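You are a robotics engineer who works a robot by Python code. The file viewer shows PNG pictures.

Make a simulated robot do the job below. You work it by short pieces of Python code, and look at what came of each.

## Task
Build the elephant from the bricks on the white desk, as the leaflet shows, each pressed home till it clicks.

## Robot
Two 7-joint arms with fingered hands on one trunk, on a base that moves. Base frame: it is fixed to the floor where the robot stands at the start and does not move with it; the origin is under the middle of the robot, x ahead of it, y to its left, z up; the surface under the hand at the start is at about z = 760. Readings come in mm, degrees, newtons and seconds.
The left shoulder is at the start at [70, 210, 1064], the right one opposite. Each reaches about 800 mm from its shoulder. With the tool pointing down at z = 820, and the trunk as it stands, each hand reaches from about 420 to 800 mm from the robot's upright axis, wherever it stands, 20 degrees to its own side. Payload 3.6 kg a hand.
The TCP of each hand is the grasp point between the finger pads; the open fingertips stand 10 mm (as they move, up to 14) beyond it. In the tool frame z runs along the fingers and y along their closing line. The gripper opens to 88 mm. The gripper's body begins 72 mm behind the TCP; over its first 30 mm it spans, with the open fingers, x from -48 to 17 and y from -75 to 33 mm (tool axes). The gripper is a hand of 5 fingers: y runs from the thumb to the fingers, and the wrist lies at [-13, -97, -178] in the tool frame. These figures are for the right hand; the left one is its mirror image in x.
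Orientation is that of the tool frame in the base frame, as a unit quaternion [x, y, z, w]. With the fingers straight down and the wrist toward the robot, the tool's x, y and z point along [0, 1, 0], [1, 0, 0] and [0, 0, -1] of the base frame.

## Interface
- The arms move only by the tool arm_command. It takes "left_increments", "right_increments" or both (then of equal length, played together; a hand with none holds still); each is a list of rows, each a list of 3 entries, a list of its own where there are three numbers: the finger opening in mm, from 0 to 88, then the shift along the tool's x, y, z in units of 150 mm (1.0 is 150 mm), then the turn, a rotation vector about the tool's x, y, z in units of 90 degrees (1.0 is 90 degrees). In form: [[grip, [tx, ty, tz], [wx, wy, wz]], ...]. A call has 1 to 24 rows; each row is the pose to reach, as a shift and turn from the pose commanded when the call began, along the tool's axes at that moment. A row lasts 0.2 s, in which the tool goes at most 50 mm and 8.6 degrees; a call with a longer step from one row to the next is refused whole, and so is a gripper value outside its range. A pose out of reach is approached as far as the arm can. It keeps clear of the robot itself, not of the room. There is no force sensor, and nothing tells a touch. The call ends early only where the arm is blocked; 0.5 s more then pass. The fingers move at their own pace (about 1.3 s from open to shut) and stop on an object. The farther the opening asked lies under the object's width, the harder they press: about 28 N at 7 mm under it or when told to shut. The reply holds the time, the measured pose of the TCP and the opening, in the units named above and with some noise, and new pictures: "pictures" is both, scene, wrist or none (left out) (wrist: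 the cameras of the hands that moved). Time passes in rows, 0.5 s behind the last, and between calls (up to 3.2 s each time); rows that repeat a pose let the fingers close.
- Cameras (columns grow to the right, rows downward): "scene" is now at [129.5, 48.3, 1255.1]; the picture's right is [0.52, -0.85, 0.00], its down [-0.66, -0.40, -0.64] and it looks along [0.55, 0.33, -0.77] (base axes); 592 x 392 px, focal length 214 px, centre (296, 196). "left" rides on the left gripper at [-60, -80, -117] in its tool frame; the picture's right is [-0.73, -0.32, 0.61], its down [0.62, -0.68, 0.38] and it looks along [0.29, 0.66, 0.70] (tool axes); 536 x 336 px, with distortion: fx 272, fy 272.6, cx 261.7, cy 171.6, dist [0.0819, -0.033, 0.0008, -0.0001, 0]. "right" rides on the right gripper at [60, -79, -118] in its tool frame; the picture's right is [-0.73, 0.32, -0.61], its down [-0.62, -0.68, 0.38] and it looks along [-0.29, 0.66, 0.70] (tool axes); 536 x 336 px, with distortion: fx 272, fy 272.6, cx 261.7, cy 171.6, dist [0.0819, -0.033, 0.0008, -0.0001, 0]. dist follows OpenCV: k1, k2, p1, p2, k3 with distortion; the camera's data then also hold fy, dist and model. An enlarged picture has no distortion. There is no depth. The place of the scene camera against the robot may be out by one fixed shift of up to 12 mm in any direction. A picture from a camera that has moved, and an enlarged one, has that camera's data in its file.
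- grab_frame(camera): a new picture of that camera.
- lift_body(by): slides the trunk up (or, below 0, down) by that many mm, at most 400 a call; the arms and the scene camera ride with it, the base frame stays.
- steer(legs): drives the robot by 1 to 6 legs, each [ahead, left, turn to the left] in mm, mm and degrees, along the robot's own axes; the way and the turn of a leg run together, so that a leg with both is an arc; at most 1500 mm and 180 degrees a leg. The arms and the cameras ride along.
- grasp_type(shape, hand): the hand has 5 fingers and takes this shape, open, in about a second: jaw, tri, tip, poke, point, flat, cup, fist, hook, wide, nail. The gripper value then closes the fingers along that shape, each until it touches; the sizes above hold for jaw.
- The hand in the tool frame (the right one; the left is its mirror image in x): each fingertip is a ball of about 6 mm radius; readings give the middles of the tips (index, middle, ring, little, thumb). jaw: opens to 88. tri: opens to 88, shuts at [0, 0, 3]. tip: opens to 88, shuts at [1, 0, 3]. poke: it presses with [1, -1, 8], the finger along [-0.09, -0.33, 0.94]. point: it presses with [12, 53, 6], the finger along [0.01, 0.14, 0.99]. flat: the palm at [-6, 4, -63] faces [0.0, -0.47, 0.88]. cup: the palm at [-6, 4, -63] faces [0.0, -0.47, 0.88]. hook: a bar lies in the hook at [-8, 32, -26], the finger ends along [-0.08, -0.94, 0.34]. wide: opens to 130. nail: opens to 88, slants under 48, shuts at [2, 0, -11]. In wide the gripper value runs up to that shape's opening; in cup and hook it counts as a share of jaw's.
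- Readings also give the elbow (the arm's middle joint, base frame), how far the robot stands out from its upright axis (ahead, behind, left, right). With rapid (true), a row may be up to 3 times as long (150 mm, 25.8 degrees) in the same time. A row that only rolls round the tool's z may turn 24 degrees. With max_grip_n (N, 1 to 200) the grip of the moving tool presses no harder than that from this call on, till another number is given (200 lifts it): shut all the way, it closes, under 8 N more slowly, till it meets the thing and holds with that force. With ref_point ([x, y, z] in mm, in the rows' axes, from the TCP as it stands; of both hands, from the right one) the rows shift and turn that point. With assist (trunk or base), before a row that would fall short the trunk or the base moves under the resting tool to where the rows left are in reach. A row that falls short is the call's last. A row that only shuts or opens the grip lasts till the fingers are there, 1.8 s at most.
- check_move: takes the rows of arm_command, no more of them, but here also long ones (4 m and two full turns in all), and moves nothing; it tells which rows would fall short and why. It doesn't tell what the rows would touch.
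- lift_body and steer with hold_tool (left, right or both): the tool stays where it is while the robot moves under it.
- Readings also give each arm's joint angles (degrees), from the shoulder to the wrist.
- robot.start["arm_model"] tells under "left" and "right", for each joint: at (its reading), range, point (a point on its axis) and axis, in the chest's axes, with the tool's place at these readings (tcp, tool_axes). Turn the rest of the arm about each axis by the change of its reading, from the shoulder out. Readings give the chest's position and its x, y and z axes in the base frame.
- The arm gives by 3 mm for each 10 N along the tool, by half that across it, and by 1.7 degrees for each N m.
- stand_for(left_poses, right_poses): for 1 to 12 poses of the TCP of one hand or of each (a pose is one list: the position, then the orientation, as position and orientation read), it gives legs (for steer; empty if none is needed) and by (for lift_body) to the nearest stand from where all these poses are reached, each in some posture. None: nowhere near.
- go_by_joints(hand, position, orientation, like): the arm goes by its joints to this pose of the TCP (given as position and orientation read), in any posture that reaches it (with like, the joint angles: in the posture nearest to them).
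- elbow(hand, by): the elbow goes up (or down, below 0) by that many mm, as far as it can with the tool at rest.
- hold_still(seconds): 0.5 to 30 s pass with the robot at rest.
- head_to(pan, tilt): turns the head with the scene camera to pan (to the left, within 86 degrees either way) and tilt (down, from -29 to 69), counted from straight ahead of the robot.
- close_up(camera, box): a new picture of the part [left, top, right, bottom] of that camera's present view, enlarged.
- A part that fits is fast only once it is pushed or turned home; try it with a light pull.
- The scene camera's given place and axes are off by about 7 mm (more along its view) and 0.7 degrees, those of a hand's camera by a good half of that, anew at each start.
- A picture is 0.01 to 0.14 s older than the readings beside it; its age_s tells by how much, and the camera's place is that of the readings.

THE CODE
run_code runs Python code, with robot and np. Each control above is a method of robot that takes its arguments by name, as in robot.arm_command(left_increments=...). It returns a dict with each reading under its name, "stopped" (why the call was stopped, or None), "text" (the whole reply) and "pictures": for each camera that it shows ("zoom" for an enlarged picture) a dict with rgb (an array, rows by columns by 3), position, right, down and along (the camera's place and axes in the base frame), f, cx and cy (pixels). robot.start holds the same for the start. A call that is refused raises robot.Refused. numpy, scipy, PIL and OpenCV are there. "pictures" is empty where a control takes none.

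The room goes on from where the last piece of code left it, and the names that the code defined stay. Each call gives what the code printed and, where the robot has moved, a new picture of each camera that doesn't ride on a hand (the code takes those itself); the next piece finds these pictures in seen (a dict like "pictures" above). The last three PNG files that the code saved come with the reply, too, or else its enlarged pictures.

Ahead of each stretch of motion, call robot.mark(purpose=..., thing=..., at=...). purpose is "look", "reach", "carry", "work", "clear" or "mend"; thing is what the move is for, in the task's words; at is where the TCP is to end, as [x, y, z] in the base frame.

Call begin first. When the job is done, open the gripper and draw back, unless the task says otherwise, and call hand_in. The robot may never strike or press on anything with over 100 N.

Request:
begin()

```text
The code runs in /workdir/runs/start0.
time: 0.0
left_position: [387.7, 394.8, 1002.6]
left_orientation: [0.706, 0.708, -0.001, 0.0]
left_finger_gap: 88.0
left_shape: jaw
left_fingertips: [[-5.0, 48.5, 2.1], [9.1, 51.2, 2.7], [23.6, 50.0, -0.4], [36.1, 47.7, -16.7], [-0.5, -50.4, 1.7]]
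left_joint angles: [27.4, 130.2, -26.5, 127.7, 109.0, -39.4, 22.2]
left_elbow: [2.1, 451.6, 1240.4]
right_position: [568.0, 18.4, 986.4]
right_orientation: [0.707, 0.708, -0.001, 0.0]
right_finger_gap: 87.7
right_shape: jaw
right_fingertips: [[5.9, 49.0, 1.6], [-8.7, 50.3, 2.7], [-23.1, 50.1, 0.2], [-36.2, 48.2, -15.9], [-0.4, -49.9, 1.1]]
right_joint angles: [107.4, 16.1, -94.0, 90.1, -109.1, 80.9, -103.9]
right_elbow: [360.2, -268.6, 1152.0]
trunk travel left (down, up): [-600.0, 340.0]
robot x, y, heading: [-0.1, 0.1, 0.2]
stands out: [632.0, 267.0, 527.0, 327.0]
chest position: [2.0, 2.8, 1065.0]
chest axes: [[1.0, 0.0, -0.0022], [0.0, 1.0, -0.0013], [0.0022, 0.0013, 1.0]]
head pan, tilt: [31.3, 50.1]
at 0 s; pictures: scene
```

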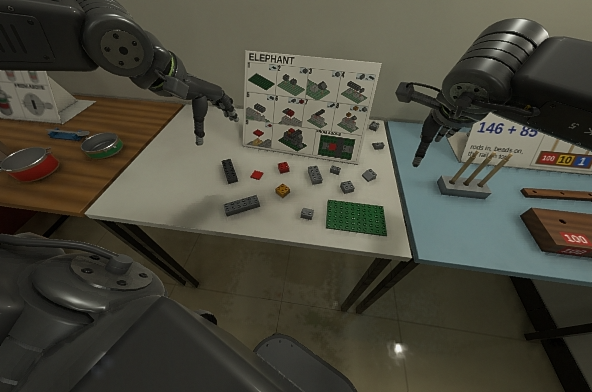

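```python
from PIL import Image
import cv2, json
print(robot.start.keys())
print(robot.start['arm_model'])
s=robot.start['pictures']['scene']
print({k:v for k,v in s.items() if k!='rgb'})
r=robot.close_up(camera='scene', box=[236,42,390,170])
print(r['text'])
z=r['pictures']['zoom']; print(z['rgb'].shape, {k:v for k,v in z.items() if k!='rgb'})
Image.fromarray(z['rgb']).save('leaflet.png')
r=robot.close_up(camera='scene', box=[210,110,400,245])
z2=r['pictures']['zoom']
Image.fromarray(z2['rgb']).save('bricks.png')
```

```text
dict_keys(['stopped', 'text', 'time', 'left_position', 'left_orientation', 'left_finger_gap', 'left_shape', 'left_fingertips', 'left_joint angles', 'left_elbow', 'right_position', 'right_orientation', 'right_finger_gap', 'right_shape', 'right_fingertips', 'right_joint angles', 'right_elbow', 'trunk travel left (down, up)', 'robot x, y, heading', 'stands out', 'chest position', 'chest axes', 'head pan, tilt', 'pictures', 'arm_model'])
{'left': {'at': [27.45, 130.2, -26.47, 127.73, 109.02, -39.37, 22.19], 'range': [[-66.0, 170.0], [-23.0, 147.0], [-147.0, 147.0], [2.0, 144.0], [-164.0, 164.0], [-81.0, 81.0], [-172.0, 172.0]], 'point': [[67.7, 141.0, 0.5], [67.7, 208.9, 0.6], [40.2, 279.1, 53.3], [3.7, 451.3, 179.7], [100.9, 451.7, 170.5], [286.1, 404.3, 118.8], [319.3, 404.3, 74.9]], 'axis': [[0.0, -1.0, -0.0013], [0.8864, -0.0006, 0.4628], [0.2987, -0.763, -0.5732], [-0.0787, 0.5789, -0.8116], [-0.935, 0.2395, 0.2615], [-0.3012, -0.9255, -0.2295], [-0.6042, -0.0009, 0.7968]], 'slides': [False, False, False, False, False, False, False], 'tcp': [383.5, 391.9, -58.8], 'tool_axes': [[0.0003, 1.0, 0.0014], [1.0, -0.0003, 0.003], [0.003, 0.0014, -1.0]]}, 'right': {'at': [107.4, 16.14, -93.97, 90.07, -109.1, 80.88, -103.86], 'range': [[-66.0, 170.0], [-23.0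, 147.0], [-147.0, 147.0], [2.0, 144.0], [-164.0, 164.0], [-81.0, 81.0], [-172.0, 172.0]], 'point': [[67.7, -143.8, 0.1], [67.7, -211.7, 0.0], [152.0, -237.3, 26.6], [357.0, -269.2, 89.2], [410.2, -187.9, 99.3], [466.4, 1.9, 103.0], [499.7, 2.0, 59.2]], 'axis': [[0.0, -1.0, -0.0013], [0.3012, 0.0013, -0.9536], [0.916, -0.2784, 0.2889], [-0.2821, 0.0652, 0.9572], [0.2842, 0.9586, 0.0185], [-0.7736, 0.2406, -0.5862], [0.6043, 0.0015, -0.7968]], 'slides': [False, False, False, False, False, False, False], 'tcp': [563.9, 14.8, -74.5], 'tool_axes': [[0.0, 1.0, 0.0019], [1.0, 0.0, 0.0031], [0.0031, 0.0019, -1.0]]}}
{'position': array([ 129.5,   48.3, 1255.1]), 'right': array([ 0.5188, -0.8549,  0.    ]), 'down': array([-0.6571, -0.3988, -0.6397]), 'along': array([ 0.5469,  0.3319, -0.7686]), 'f': 213.7, 'cx': 296.0, 'cy': 196.0, 'age_s': 0.033}
3.06 times; it has an f, cx and cy of its own
(392, 592, 3) {'position': array([ 129.5,   48.3, 1255.1]), 'right': array([ 0.5188, -0.8549,  0.    ]), 'down': array([-0.6571, -0.3988, -0.6397]), 'along': array([ 0.5469,  0.3319, -0.7686]), 'f': 654.3, 'cx': 243.9, 'cy': 471.6, 'age_s': 0.033}
at 0 s; pictures: leaflet.png, bricks.png
```

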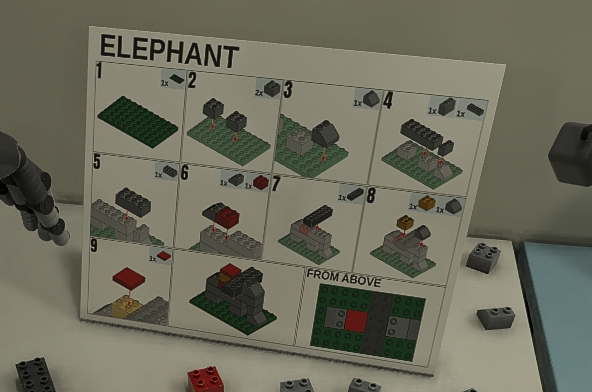

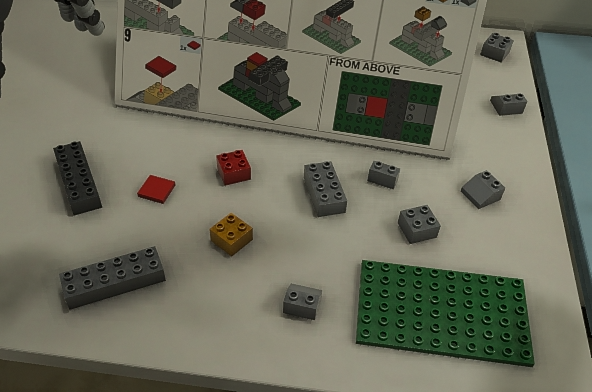

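```python
def zoom(box, cam='scene', name=None, up=1):
    r=robot.close_up(camera=cam, box=list(box))
    z=r['pictures']['zoom']
    if name:
        im=Image.fromarray(z['rgb'])
        if up!=1: im=im.resize((int(im.width*up),int(im.height*up)),Image.LANCZOS)
        im.save(name)
    return z
za=zoom([243,58,315,106],name='a.png',up=2)
zb=zoom([308,60,380,108],name='b.png',up=2)
zc=zoom([243,88,315,136],name='c.png',up=2)
print(za['f'],za['rgb'].shape)
```

```text
1744.9 (392, 592, 3)
at 0 s; pictures: a.png, b.png, c.png
```

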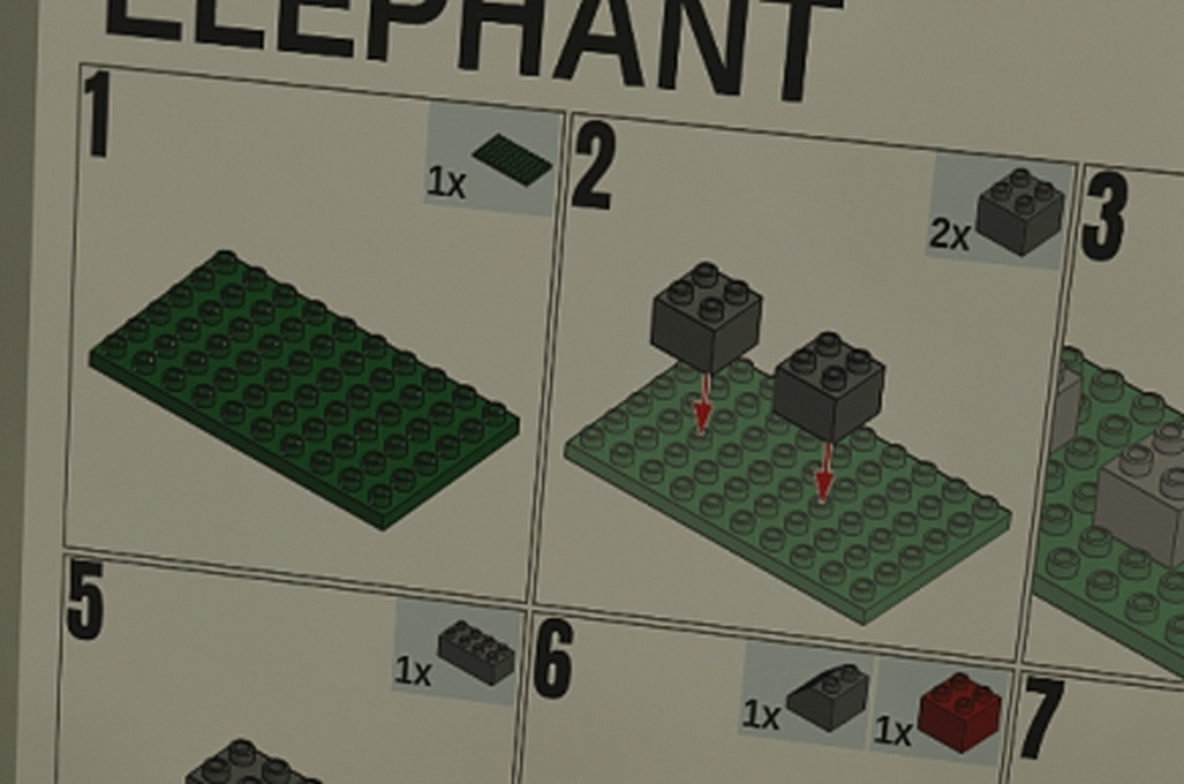

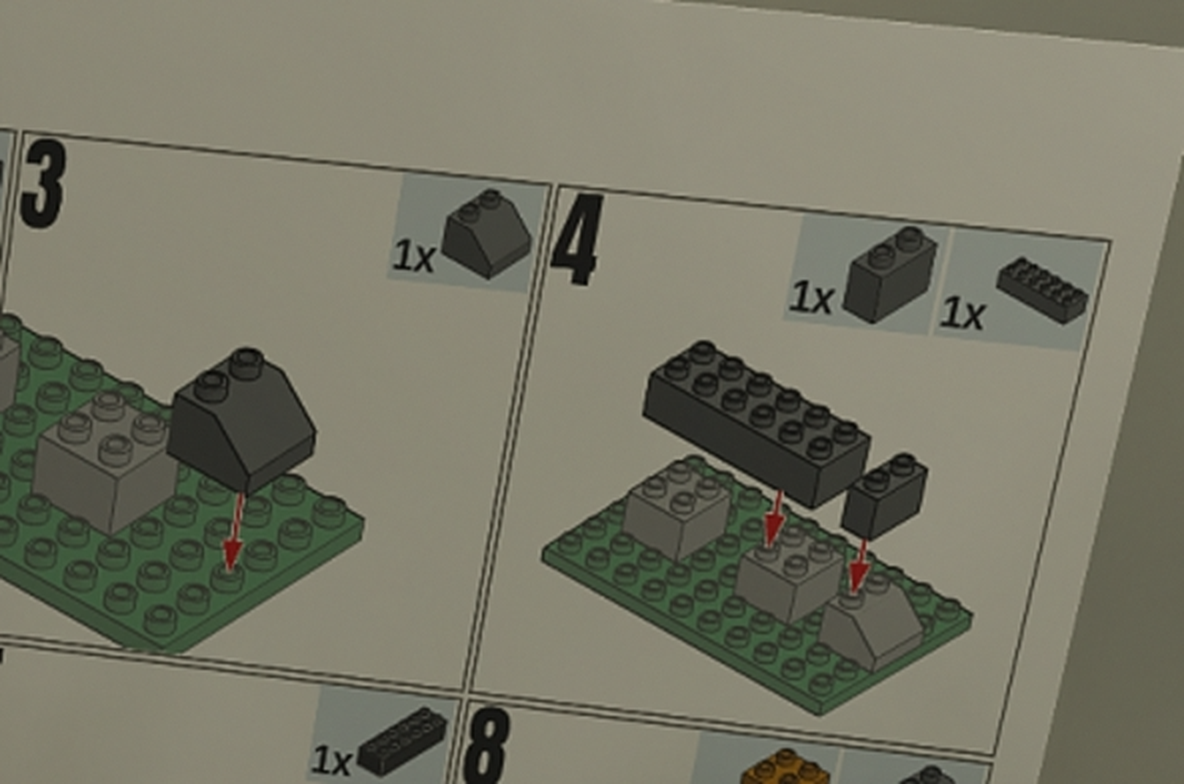

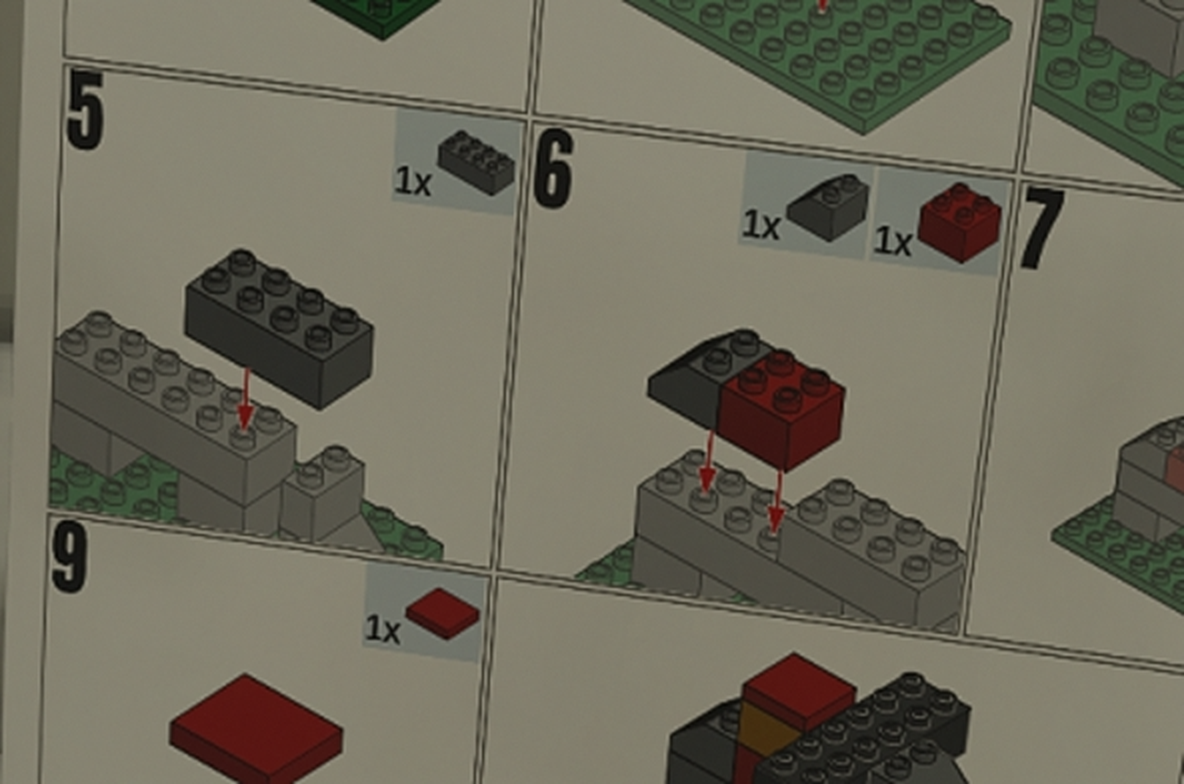

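```python
zd=zoom([303,90,375,138],name='a.png',up=2)
ze=zoom([243,113,315,161],name='b.png',up=2)
zf=zoom([300,120,372,168],name='c.png',up=2)
```

```text
at 0 s; pictures: a.png, b.png, c.png
```

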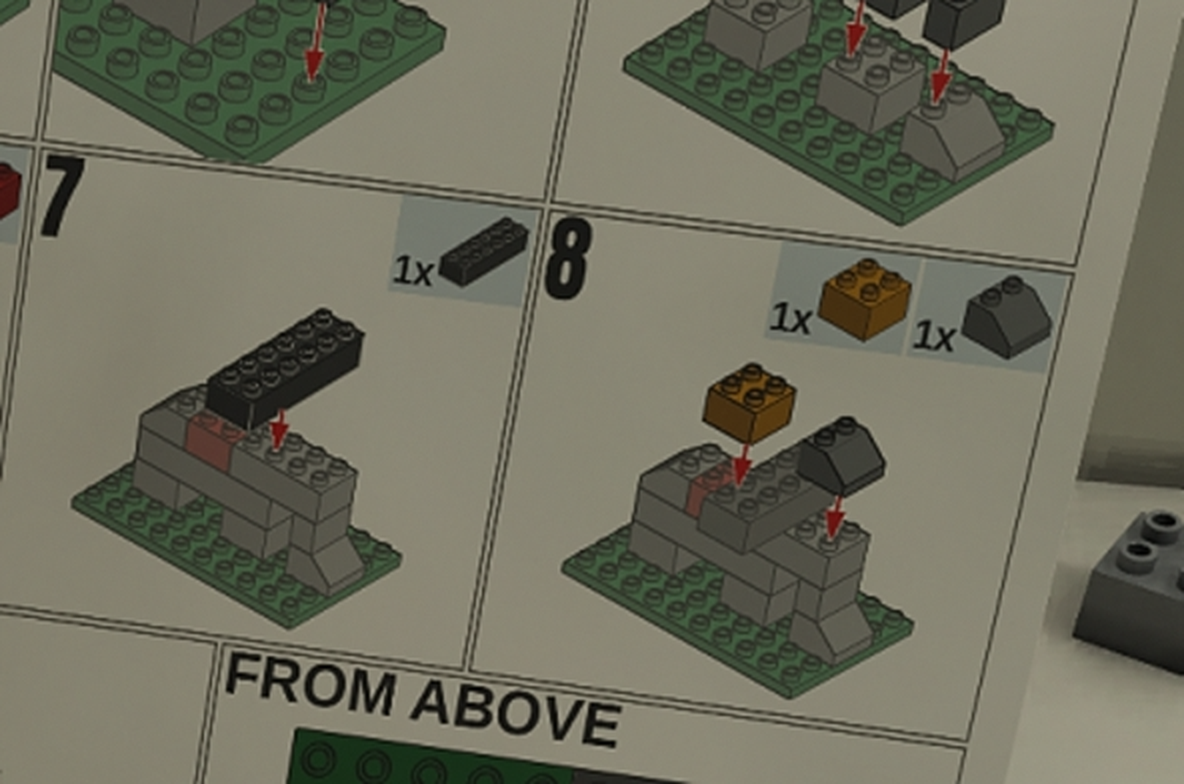

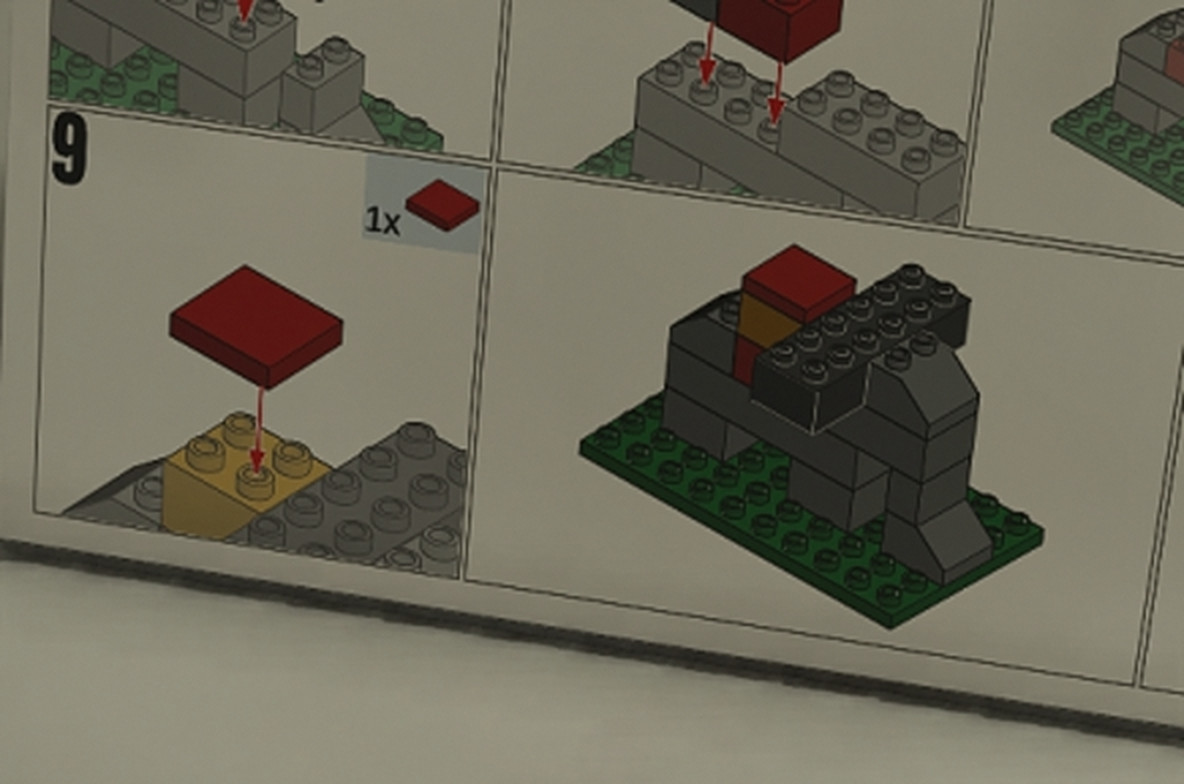

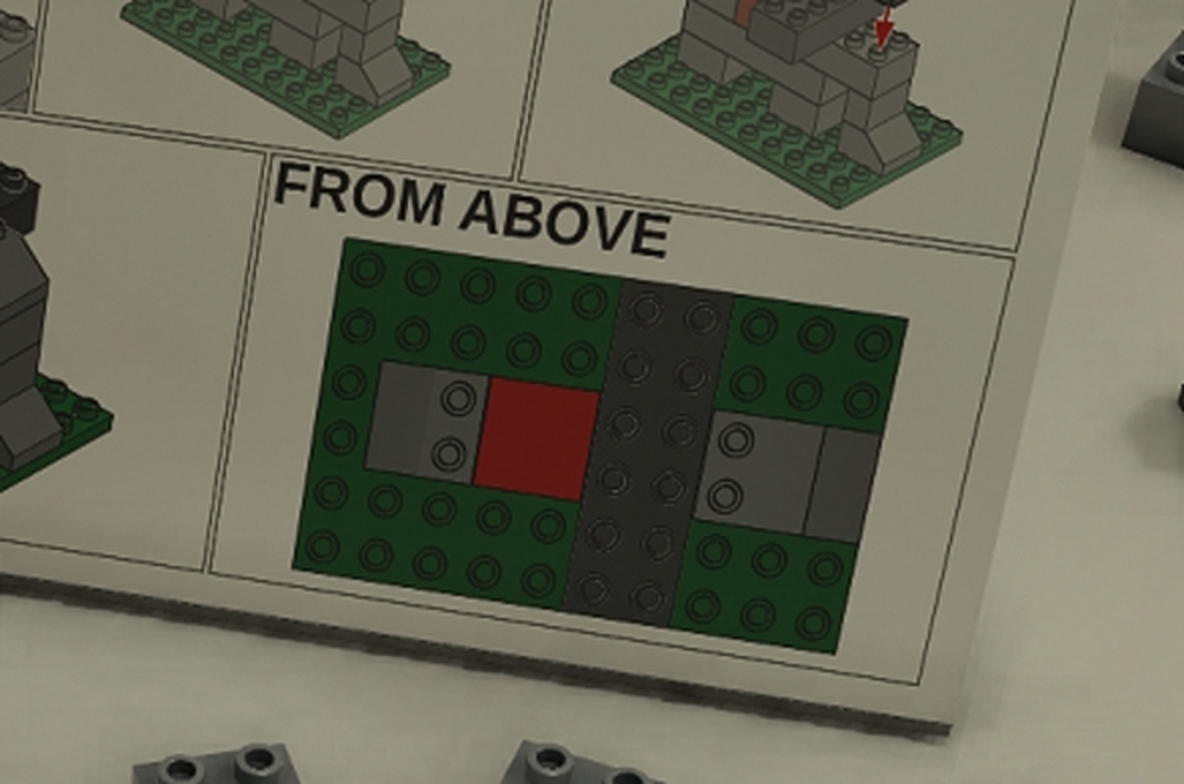

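```python
Z={}
Z['A']=zoom([300,155,390,215],name='a.png',up=2)
Z['B']=zoom([295,185,395,245],name='b.png',up=2)
Z['C']=zoom([340,110,420,165],name='c.png',up=2)
for k in Z: print({a:b for a,b in Z[k].items() if a!='rgb'})
```

```text
{'position': array([ 129.5,   48.3, 1255.1]), 'right': array([ 0.5188, -0.8549,  0.    ]), 'down': array([-0.6571, -0.3988, -0.6397]), 'along': array([ 0.5469,  0.3319, -0.7686]), 'f': 1395.9, 'cx': -24.1, 'cy': 267.9, 'age_s': 0.033}
{'position': array([ 129.5,   48.3, 1255.1]), 'right': array([ 0.5188, -0.8549,  0.    ]), 'down': array([-0.6571, -0.3988, -0.6397]), 'along': array([ 0.5469,  0.3319, -0.7686]), 'f': 1264.9, 'cx': 5.9, 'cy': 83.5, 'age_s': 0.033}
{'position': array([ 129.5,   48.3, 1255.1]), 'right': array([ 0.5188, -0.8549,  0.    ]), 'down': array([-0.6571, -0.3988, -0.6397]), 'along': array([ 0.5469,  0.3319, -0.7686]), 'f': 1522.8, 'cx': -302.7, 'cy': 612.9, 'age_s': 0.033}
at 0 s; pictures: a.png, b.png, c.png
```

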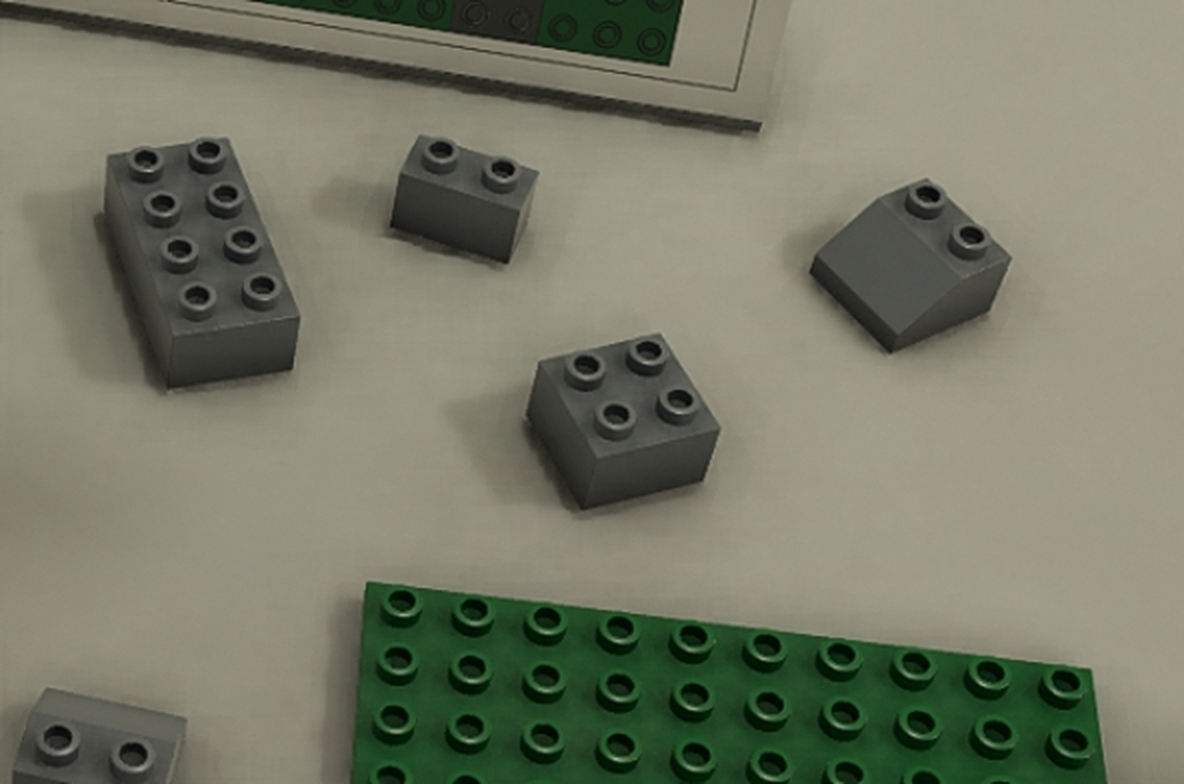

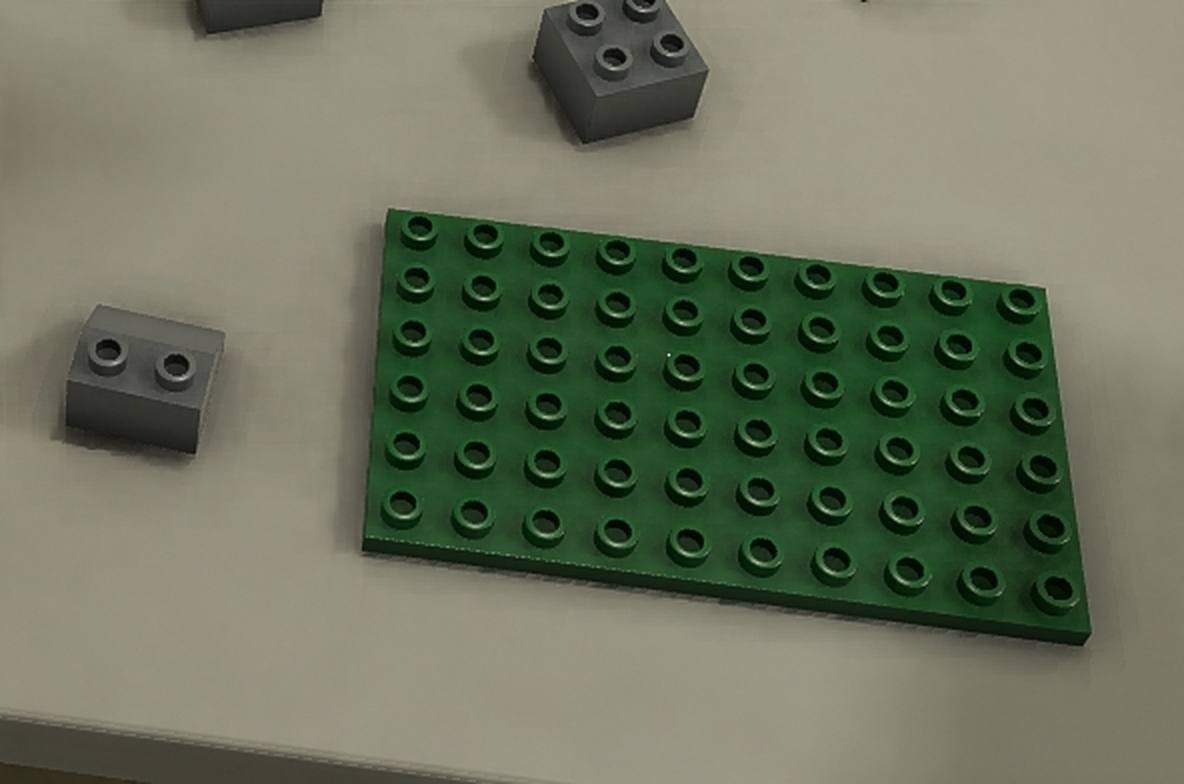

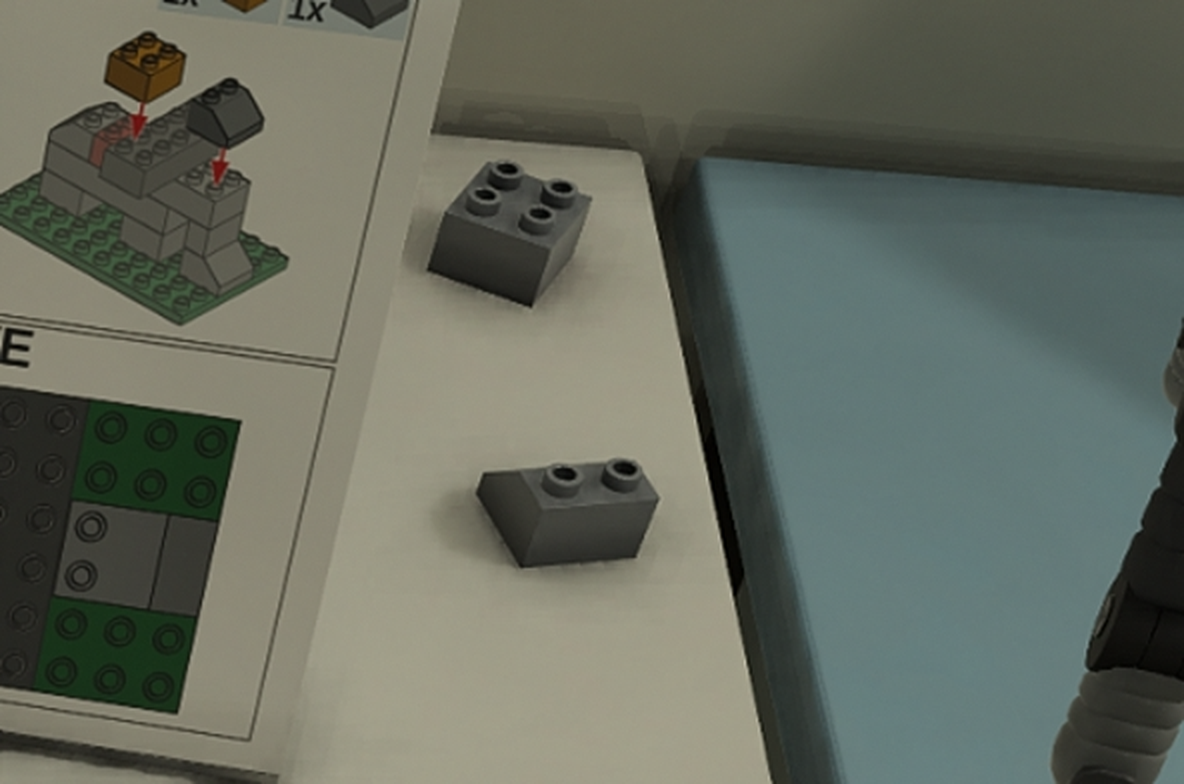

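```python
Z['D']=zoom([212,150,302,210],name='a.png',up=2)
Z['E']=zoom([215,170,305,230],name='b.png',up=2)
def ray(c,u,v):
    d=c['along']+c['right']*(u-c['cx'])/c['f']+c['down']*(v-c['cy'])/c['f']
    return d/np.linalg.norm(d)
def hit(c,u,v,z):
    d=ray(c,u,v); t=(z-c['position'][2])/d[2]; return c['position']+t*d
def proj(c,P):
    P=np.atleast_2d(P)-c['position']
    z=P@c['along']; return np.c_[c['cx']+c['f']*(P@c['right'])/z, c['cy']+c['f']*(P@c['down'])/z]
B=Z['B']
for zz in (750,760,766,770):
    ps=[hit(B,u/2,v/2,zz) for u,v in [(388,209),(1046,289),(1090,631),(362,538)]]
    print(zz,np.round(ps,1).tolist(),[round(np.linalg.norm(ps[i]-ps[(i+1)%4]),1) for i in range(4)])
s=robot.start['pictures']['scene']
for u,v in [(86,214),(411,259),(386,120),(185,107),(243,147),(360,165)]:
    print(np.round(hit(s,u,v,760)))
```

```text
750 [[526.9, 176.7, 750.0], [589.0, 25.0, 750.0], [498.7, -11.9, 750.0], [435.4, 139.1, 750.0]] [np.float64(163.9), np.float64(97.6), np.float64(163.7), np.float64(98.9)]
760 [[519.1, 174.2, 760.0], [579.9, 25.5, 760.0], [491.3, -10.7, 760.0], [429.4, 137.3, 760.0]] [np.float64(160.7), np.float64(95.7), np.float64(160.5), np.float64(97.0)]
766 [[514.4, 172.7, 766.0], [574.5, 25.8, 766.0], [487.0, -10.0, 766.0], [425.7, 136.2, 766.0]] [np.float64(158.7), np.float64(94.5), np.float64(158.5), np.float64(95.8)]
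770 [[511.2, 171.7, 770.0], [570.8, 26.0, 770.0], [484.0, -9.5, 770.0], [423.3, 135.5, 770.0]] [np.float64(157.4), np.float64(93.8), np.float64(157.2), np.float64(95.0)]
[119. 734. 760.]
[457. -79. 760.]
[1044.  152.  760.]
[673. 977. 760.]
[582. 554. 760.]
[714. 146. 760.]
at 0 s; pictures: a.png, b.png
```

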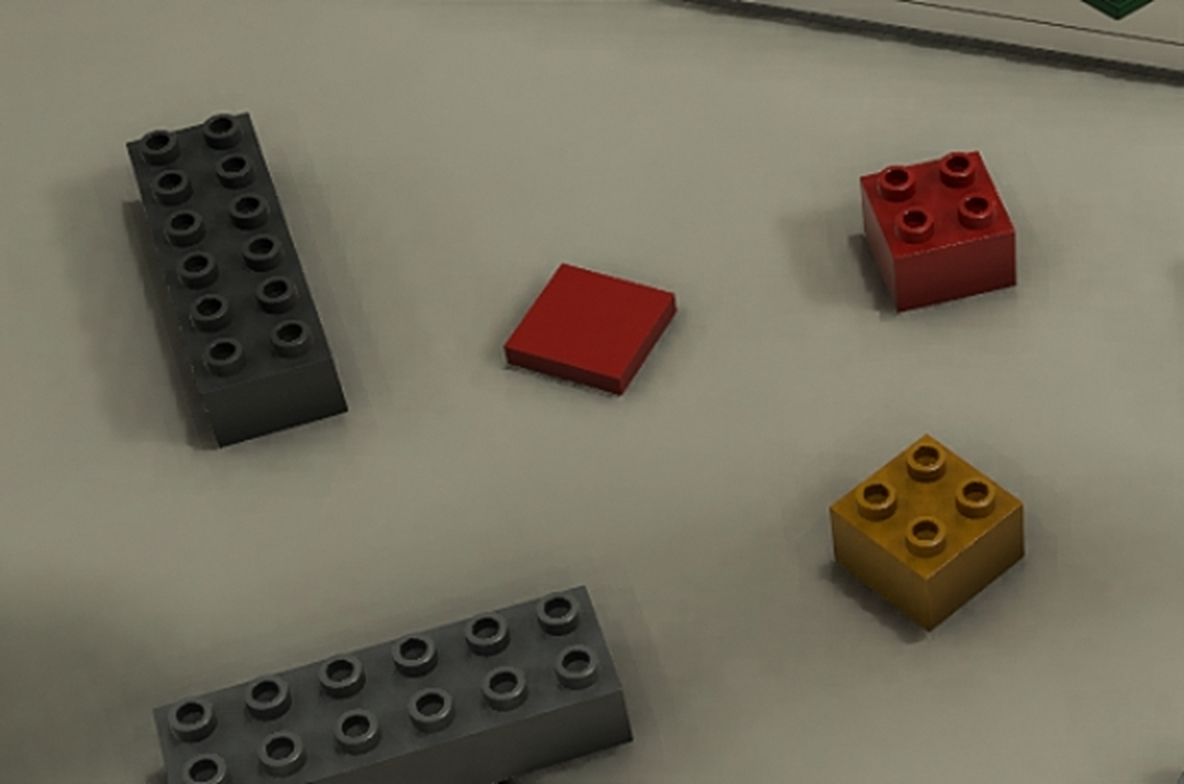

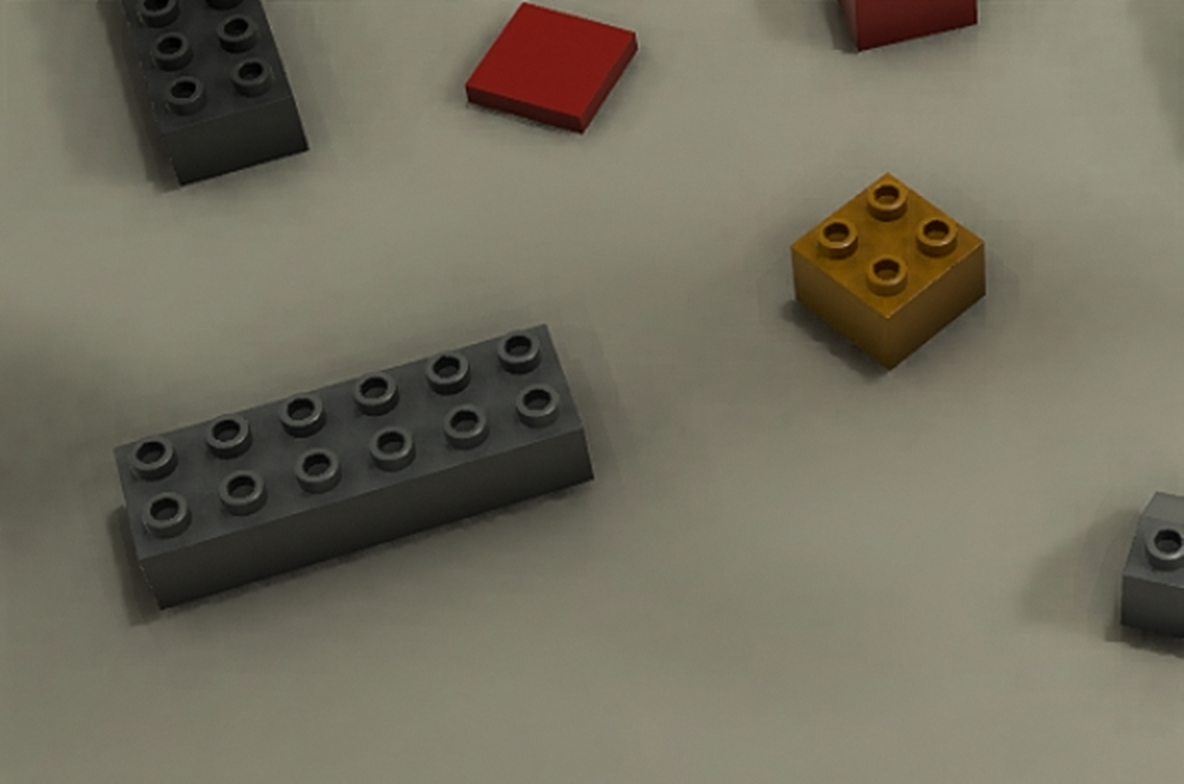

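```python
from scipy.spatial.transform import Rotation as Rot
from scipy.optimize import least_squares
def Rz(a): 
    a=np.radians(a); return np.array([[np.cos(a),-np.sin(a),0],[np.sin(a),np.cos(a),0],[0,0,1]])
ZT=756.
marks={
 'g24':('A',[(146,159),(207,151),(197,296),(261,286)]),
 'g12':('A',[(440,151),(502,170)]),
 'g22a':('A',[(586,365),(648,351),(615,415),(679,400)]),
 's2':('A',[(927,194),(970,236)]),
 's1':('B',[(107,351),(175,366)]),
 'g22b':('C',[(507,169),(561,188),(484,196),(539,214)]),
 's3':('C',[(563,474),(623,468)]),
 'd26':('D',[(158,143),(220,127),(223,352),(290,334)]),
 'red':('D',[(897,179),(958,164),(914,219),(976,206)]),
 'org':('D',[(926,459),(976,493),(876,496),(926,532)]),
 'g26':('E',[(152,453),(518,347),(166,509),(537,400)]),
}
for k,(im,pts) in marks.items():
    P=np.array([hit(Z[im],u/2,v/2,ZT+23.5) for u,v in pts])
    d=P[1]-P[0]
    c=P.mean(0)
    print(k,np.round(c,1),'uv',np.round(Rz(-22.5)@c)[:2],'ang01',round(np.degrees(np.arctan2(d[1],d[0])),1),round(np.linalg.norm(d),1))
P=np.array([hit(Z['D'],u/2,v/2,ZT+6.4) for u,v in [(563,264),(675,293),(621,378),(505,347)]])
print(P.mean(0),np.diff(P,axis=0))
S=robot.start['pictures']['scene']
zz=zoom([225,35,395,175],name='a.png',up=2)
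zz2=zoom([300,150,592,392],name='b.png',up=2)
zz3=zoom([0,150,360,392],name='c.png',up=2)
```

```text
g24 [585.2 253.2 779.5] uv [638.  10.] ang01 -48.0 15.7
g12 [639.3 206.2 779.5] uv [670. -54.] ang01 -84.1 16.2
g22a [589.5 142.7 779.5] uv [599. -94.] ang01 -42.2 15.9
s2 [682.1  98.  779.5] uv [ 668. -171.] ang01 -123.0 16.4
s1 [434.3 198.5 779.5] uv [477.  17.] ang01 -74.0 16.1
g22b [959.4 178.2 779.5] uv [ 955. -202.] ang01 -95.9 16.3
s3 [842.  121.8 779.5] uv [ 825. -210.] ang01 -49.8 16.2
d26 [455.5 502.2 779.5] uv [613. 290.] ang01 -35.7 15.9
red [561.1 359.1 779.5] uv [656. 117.] ang01 -38.3 16.3
org [474.1 304.4 779.5] uv [555. 100.] ang01 -100.4 15.9
g26 [366.8 373.4 779.5] uv [482. 205.] ang01 -37.2 80.4
[492.07939406 417.99958787 762.4       ] [[ 6.30363676e+00 -3.08291081e+01  1.13686838e-13]
 [-3.09775562e+01 -6.68800091e+00 -2.27373675e-13]
 [-6.38773895e+00  3.12152028e+01  1.13686838e-13]]
at 0 s; pictures: a.png, b.png, c.png
```

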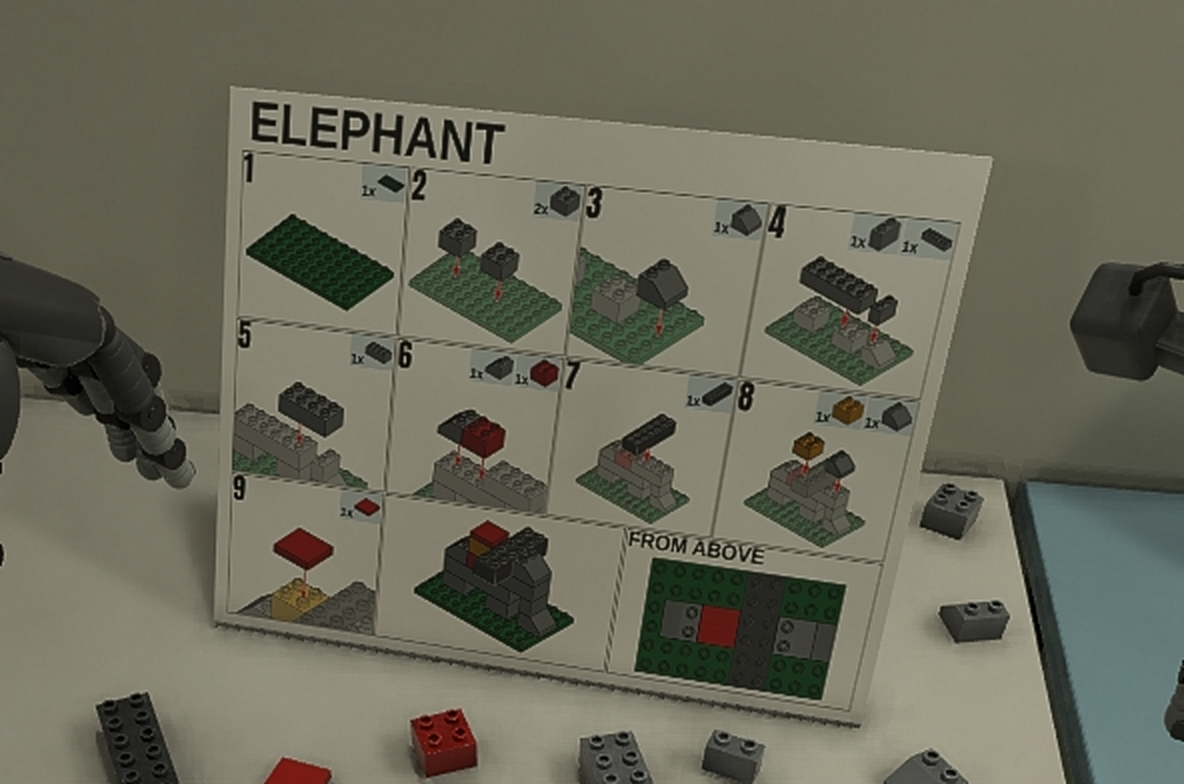

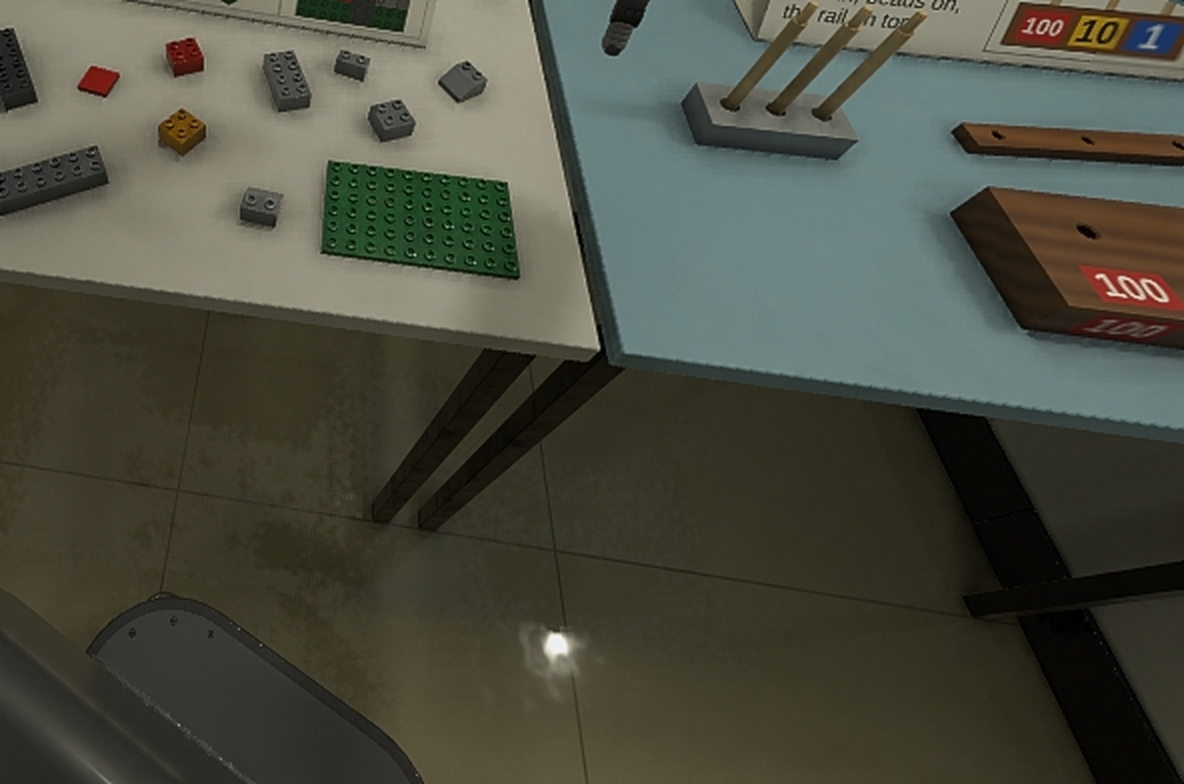

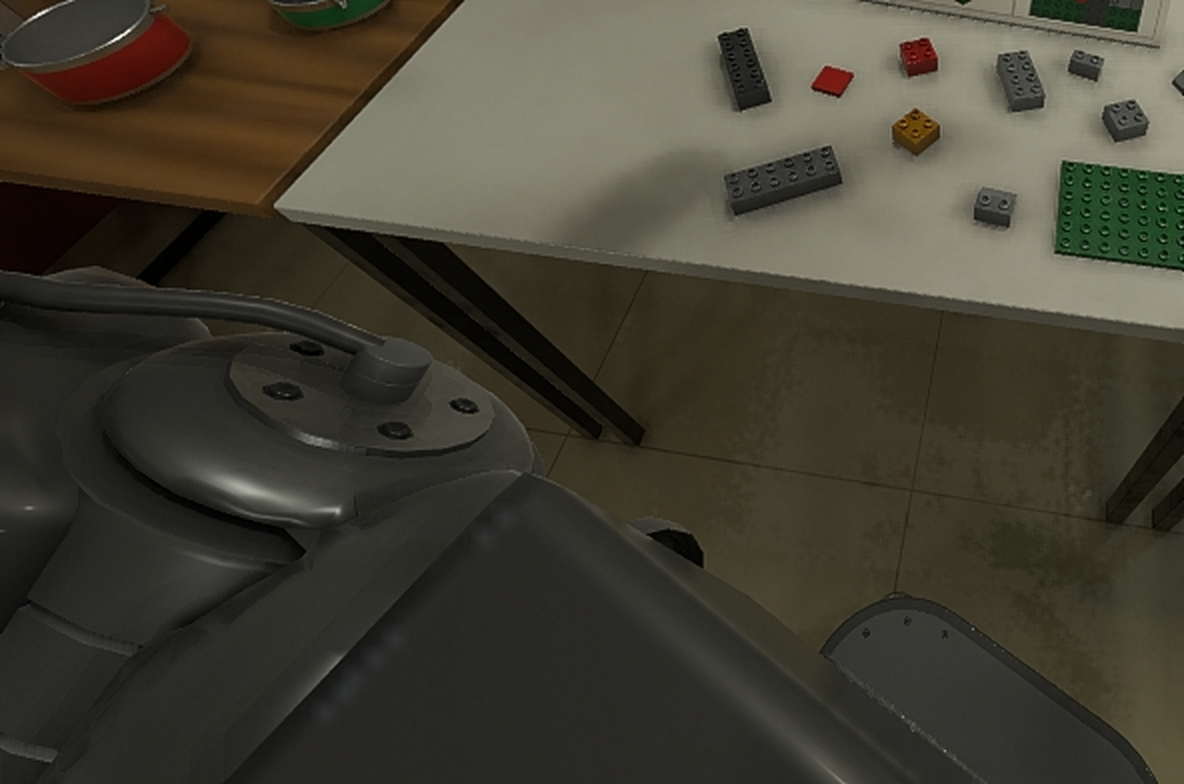

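```python
D2B=Rz(22.5)
def uv(p): return np.round(D2B.T@np.array(p),0)
print('leg white',uv(hit(zz2,381/2,520/2,0)),'leg blue',uv(hit(zz2,428/2,530/2,0)), 'left leg',uv(hit(zz3,640/2,443/2,0)))
for h in (0,100,200,300):
    print(h,[np.round(hit(zz2,u/2,v/2,h))[:2].tolist() for u,v in [(88,652),(120,612),(165,597),(220,612),(380,730),(420,780)]])
# leaflet
bl=hit(zz,216/2,625/2,ZT); br=hit(zz,860/2,724/2,ZT)
print('leaflet bottom',uv(bl),uv(br),np.linalg.norm(bl-br))
e=(br-bl)/np.linalg.norm(br-bl); n=np.array([-e[1],e[0],0])
def f(x):
    up=n*x[0]+np.array([0,0,x[1]])
    return (proj(zz,np.array([bl+up,br+up]))-np.array([[231,86],[992,157]])/2).ravel()
o=least_squares(f,[100,300]); print(o.x,o.fun,uv(br+n*o.x[0]))
AM=robot.start['arm_model']
def fk(hand,q,full=False):
    m=AM[hand]; R=np.eye(3); t=np.zeros(3); pts=[]; axs=[]
    for i in range(7):
        a=np.array(m['axis'][i]); a=a/np.linalg.norm(a); p=np.array(m['point'][i])
        pts.append(R@p+t); axs.append(R@a)
        Ri=Rot.from_rotvec(a*np.radians(q[i]-m['at'][i])).as_matrix()
        t=R@(p-Ri@p)+t; R=R@Ri
    T=np.array(m['tool_axes']).T
    tcp=R@np.array(m['tcp'])+t
    if full: return tcp,R@T,np.array(pts),np.array(axs)
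    return tcp,R@T
def Rtool(yaw,tilt=0,roll=0):
    return Rz(yaw)@np.array([[0,1,0],[1,0,0],[0,0,-1.]])@Rot.from_euler('xy',[tilt,roll],degrees=True).as_matrix()
def quat(R): return Rot.from_matrix(R).as_quat().tolist()
def pose(u,v,z,th): return (D2B@np.array([u,v,z])).tolist()+quat(Rtool(th+22.5))
picks={'g22a':(599,-94,25.3),'g22b':(955,-202,61.6),'s3':(832,-207,107.7),'s2':(664,-165,34.5),'s1':(485,16,83.5),'g24':(638,10,109.5),'g12':(670,-54,73.4),'red':(656,117,29.2),'org':(555,100,57.1),'g26':(482,205,30.3),'tile':(615,198,79),'d26':(613,290,121.8)}
for k,(u,v,th) in picks.items():
    print(k, {a:b for a,b in robot.stand_for(right_poses=[pose(u,v,772,th)]).items() if a in('legs','by','text')})
```

```text
leg white [ 431. -217.    0.] leg blue [ 428. -293.    0.] left leg [427. 602.   0.]
0 [[96.0, 263.0], [160.0, 253.0], [211.0, 205.0], [238.0, 123.0], [237.0, -138.0], [217.0, -205.0]]
100 [[98.0, 246.0], [157.0, 236.0], [204.0, 193.0], [230.0, 117.0], [228.0, -124.0], [210.0, -185.0]]
200 [[101.0, 229.0], [155.0, 220.0], [198.0, 180.0], [221.0, 111.0], [220.0, -109.0], [203.0, -164.0]]
300 [[104.0, 212.0], [152.0, 204.0], [191.0, 168.0], [212.0, 105.0], [211.0, -94.0], [196.0, -144.0]]
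leaflet bottom [757. 293. 756.] [ 723. -132.  756.] 426.05446945459903
[152.16192879 267.03567285] [-0.80338397  1.88415918 -2.15775847 -2.24139153] [ 874. -144.  756.]
g22a {'text': 'legs: [[75.0, 75.0, 0.0]]\nby: 0.0', 'legs': [[75.0, 75.0, 0.0]], 'by': 0.0}
g22b {'text': 'legs: [[300.0, 225.0, 0.0], [0.0, 0.0, 30.0]]\nby: -100.0', 'legs': [[300.0, 225.0, 0.0], [0.0, 0.0, 30.0]], 'by': -100.0}
s3 {'text': 'legs: [[300.0, 225.0, 0.0], [0.0, 0.0, 30.0]]\nby: 0.0', 'legs': [[300.0, 225.0, 0.0], [0.0, 0.0, 30.0]], 'by': 0.0}
s2 {'text': 'legs: [[150.0, 75.0, 0.0]]\nby: 0.0', 'legs': [[150.0, 75.0, 0.0]], 'by': 0.0}
s1 {'text': 'legs: [[75.0, 0.0, 0.0]]\nby: 0.0', 'legs': [[75.0, 0.0, 0.0]], 'by': 0.0}
g24 {'text': 'legs: [[225.0, 150.0, 0.0]]\nby: 0.0', 'legs': [[225.0, 150.0, 0.0]], 'by': 0.0}
g12 {'text': 'legs: [[150.0, 150.0, 0.0]]\nby: -100.0', 'legs': [[150.0, 150.0, 0.0]], 'by': -100.0}
red {'text': 'legs: [[150.0, 150.0, 0.0]]\nby: 0.0', 'legs': [[150.0, 150.0, 0.0]], 'by': 0.0}
org {'text': 'legs: [[75.0, 75.0, 0.0]]\nby: 0.0', 'legs': [[75.0, 75.0, 0.0]], 'by': 0.0}
g26 {'text': 'legs: [[0.0, 150.0, 0.0]]\nby: 0.0', 'legs': [[0.0, 150.0, 0.0]], 'by': 0.0}
tile {'text': 'legs: [[150.0, 225.0, 0.0]]\nby: 0.0', 'legs': [[150.0, 225.0, 0.0]], 'by': 0.0}
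d26 {'text': 'legs: [[225.0, 300.0, 0.0]]\nby: 0.0', 'legs': [[225.0, 300.0, 0.0]], 'by': 0.0}
at 0 s; pictures: scene
```

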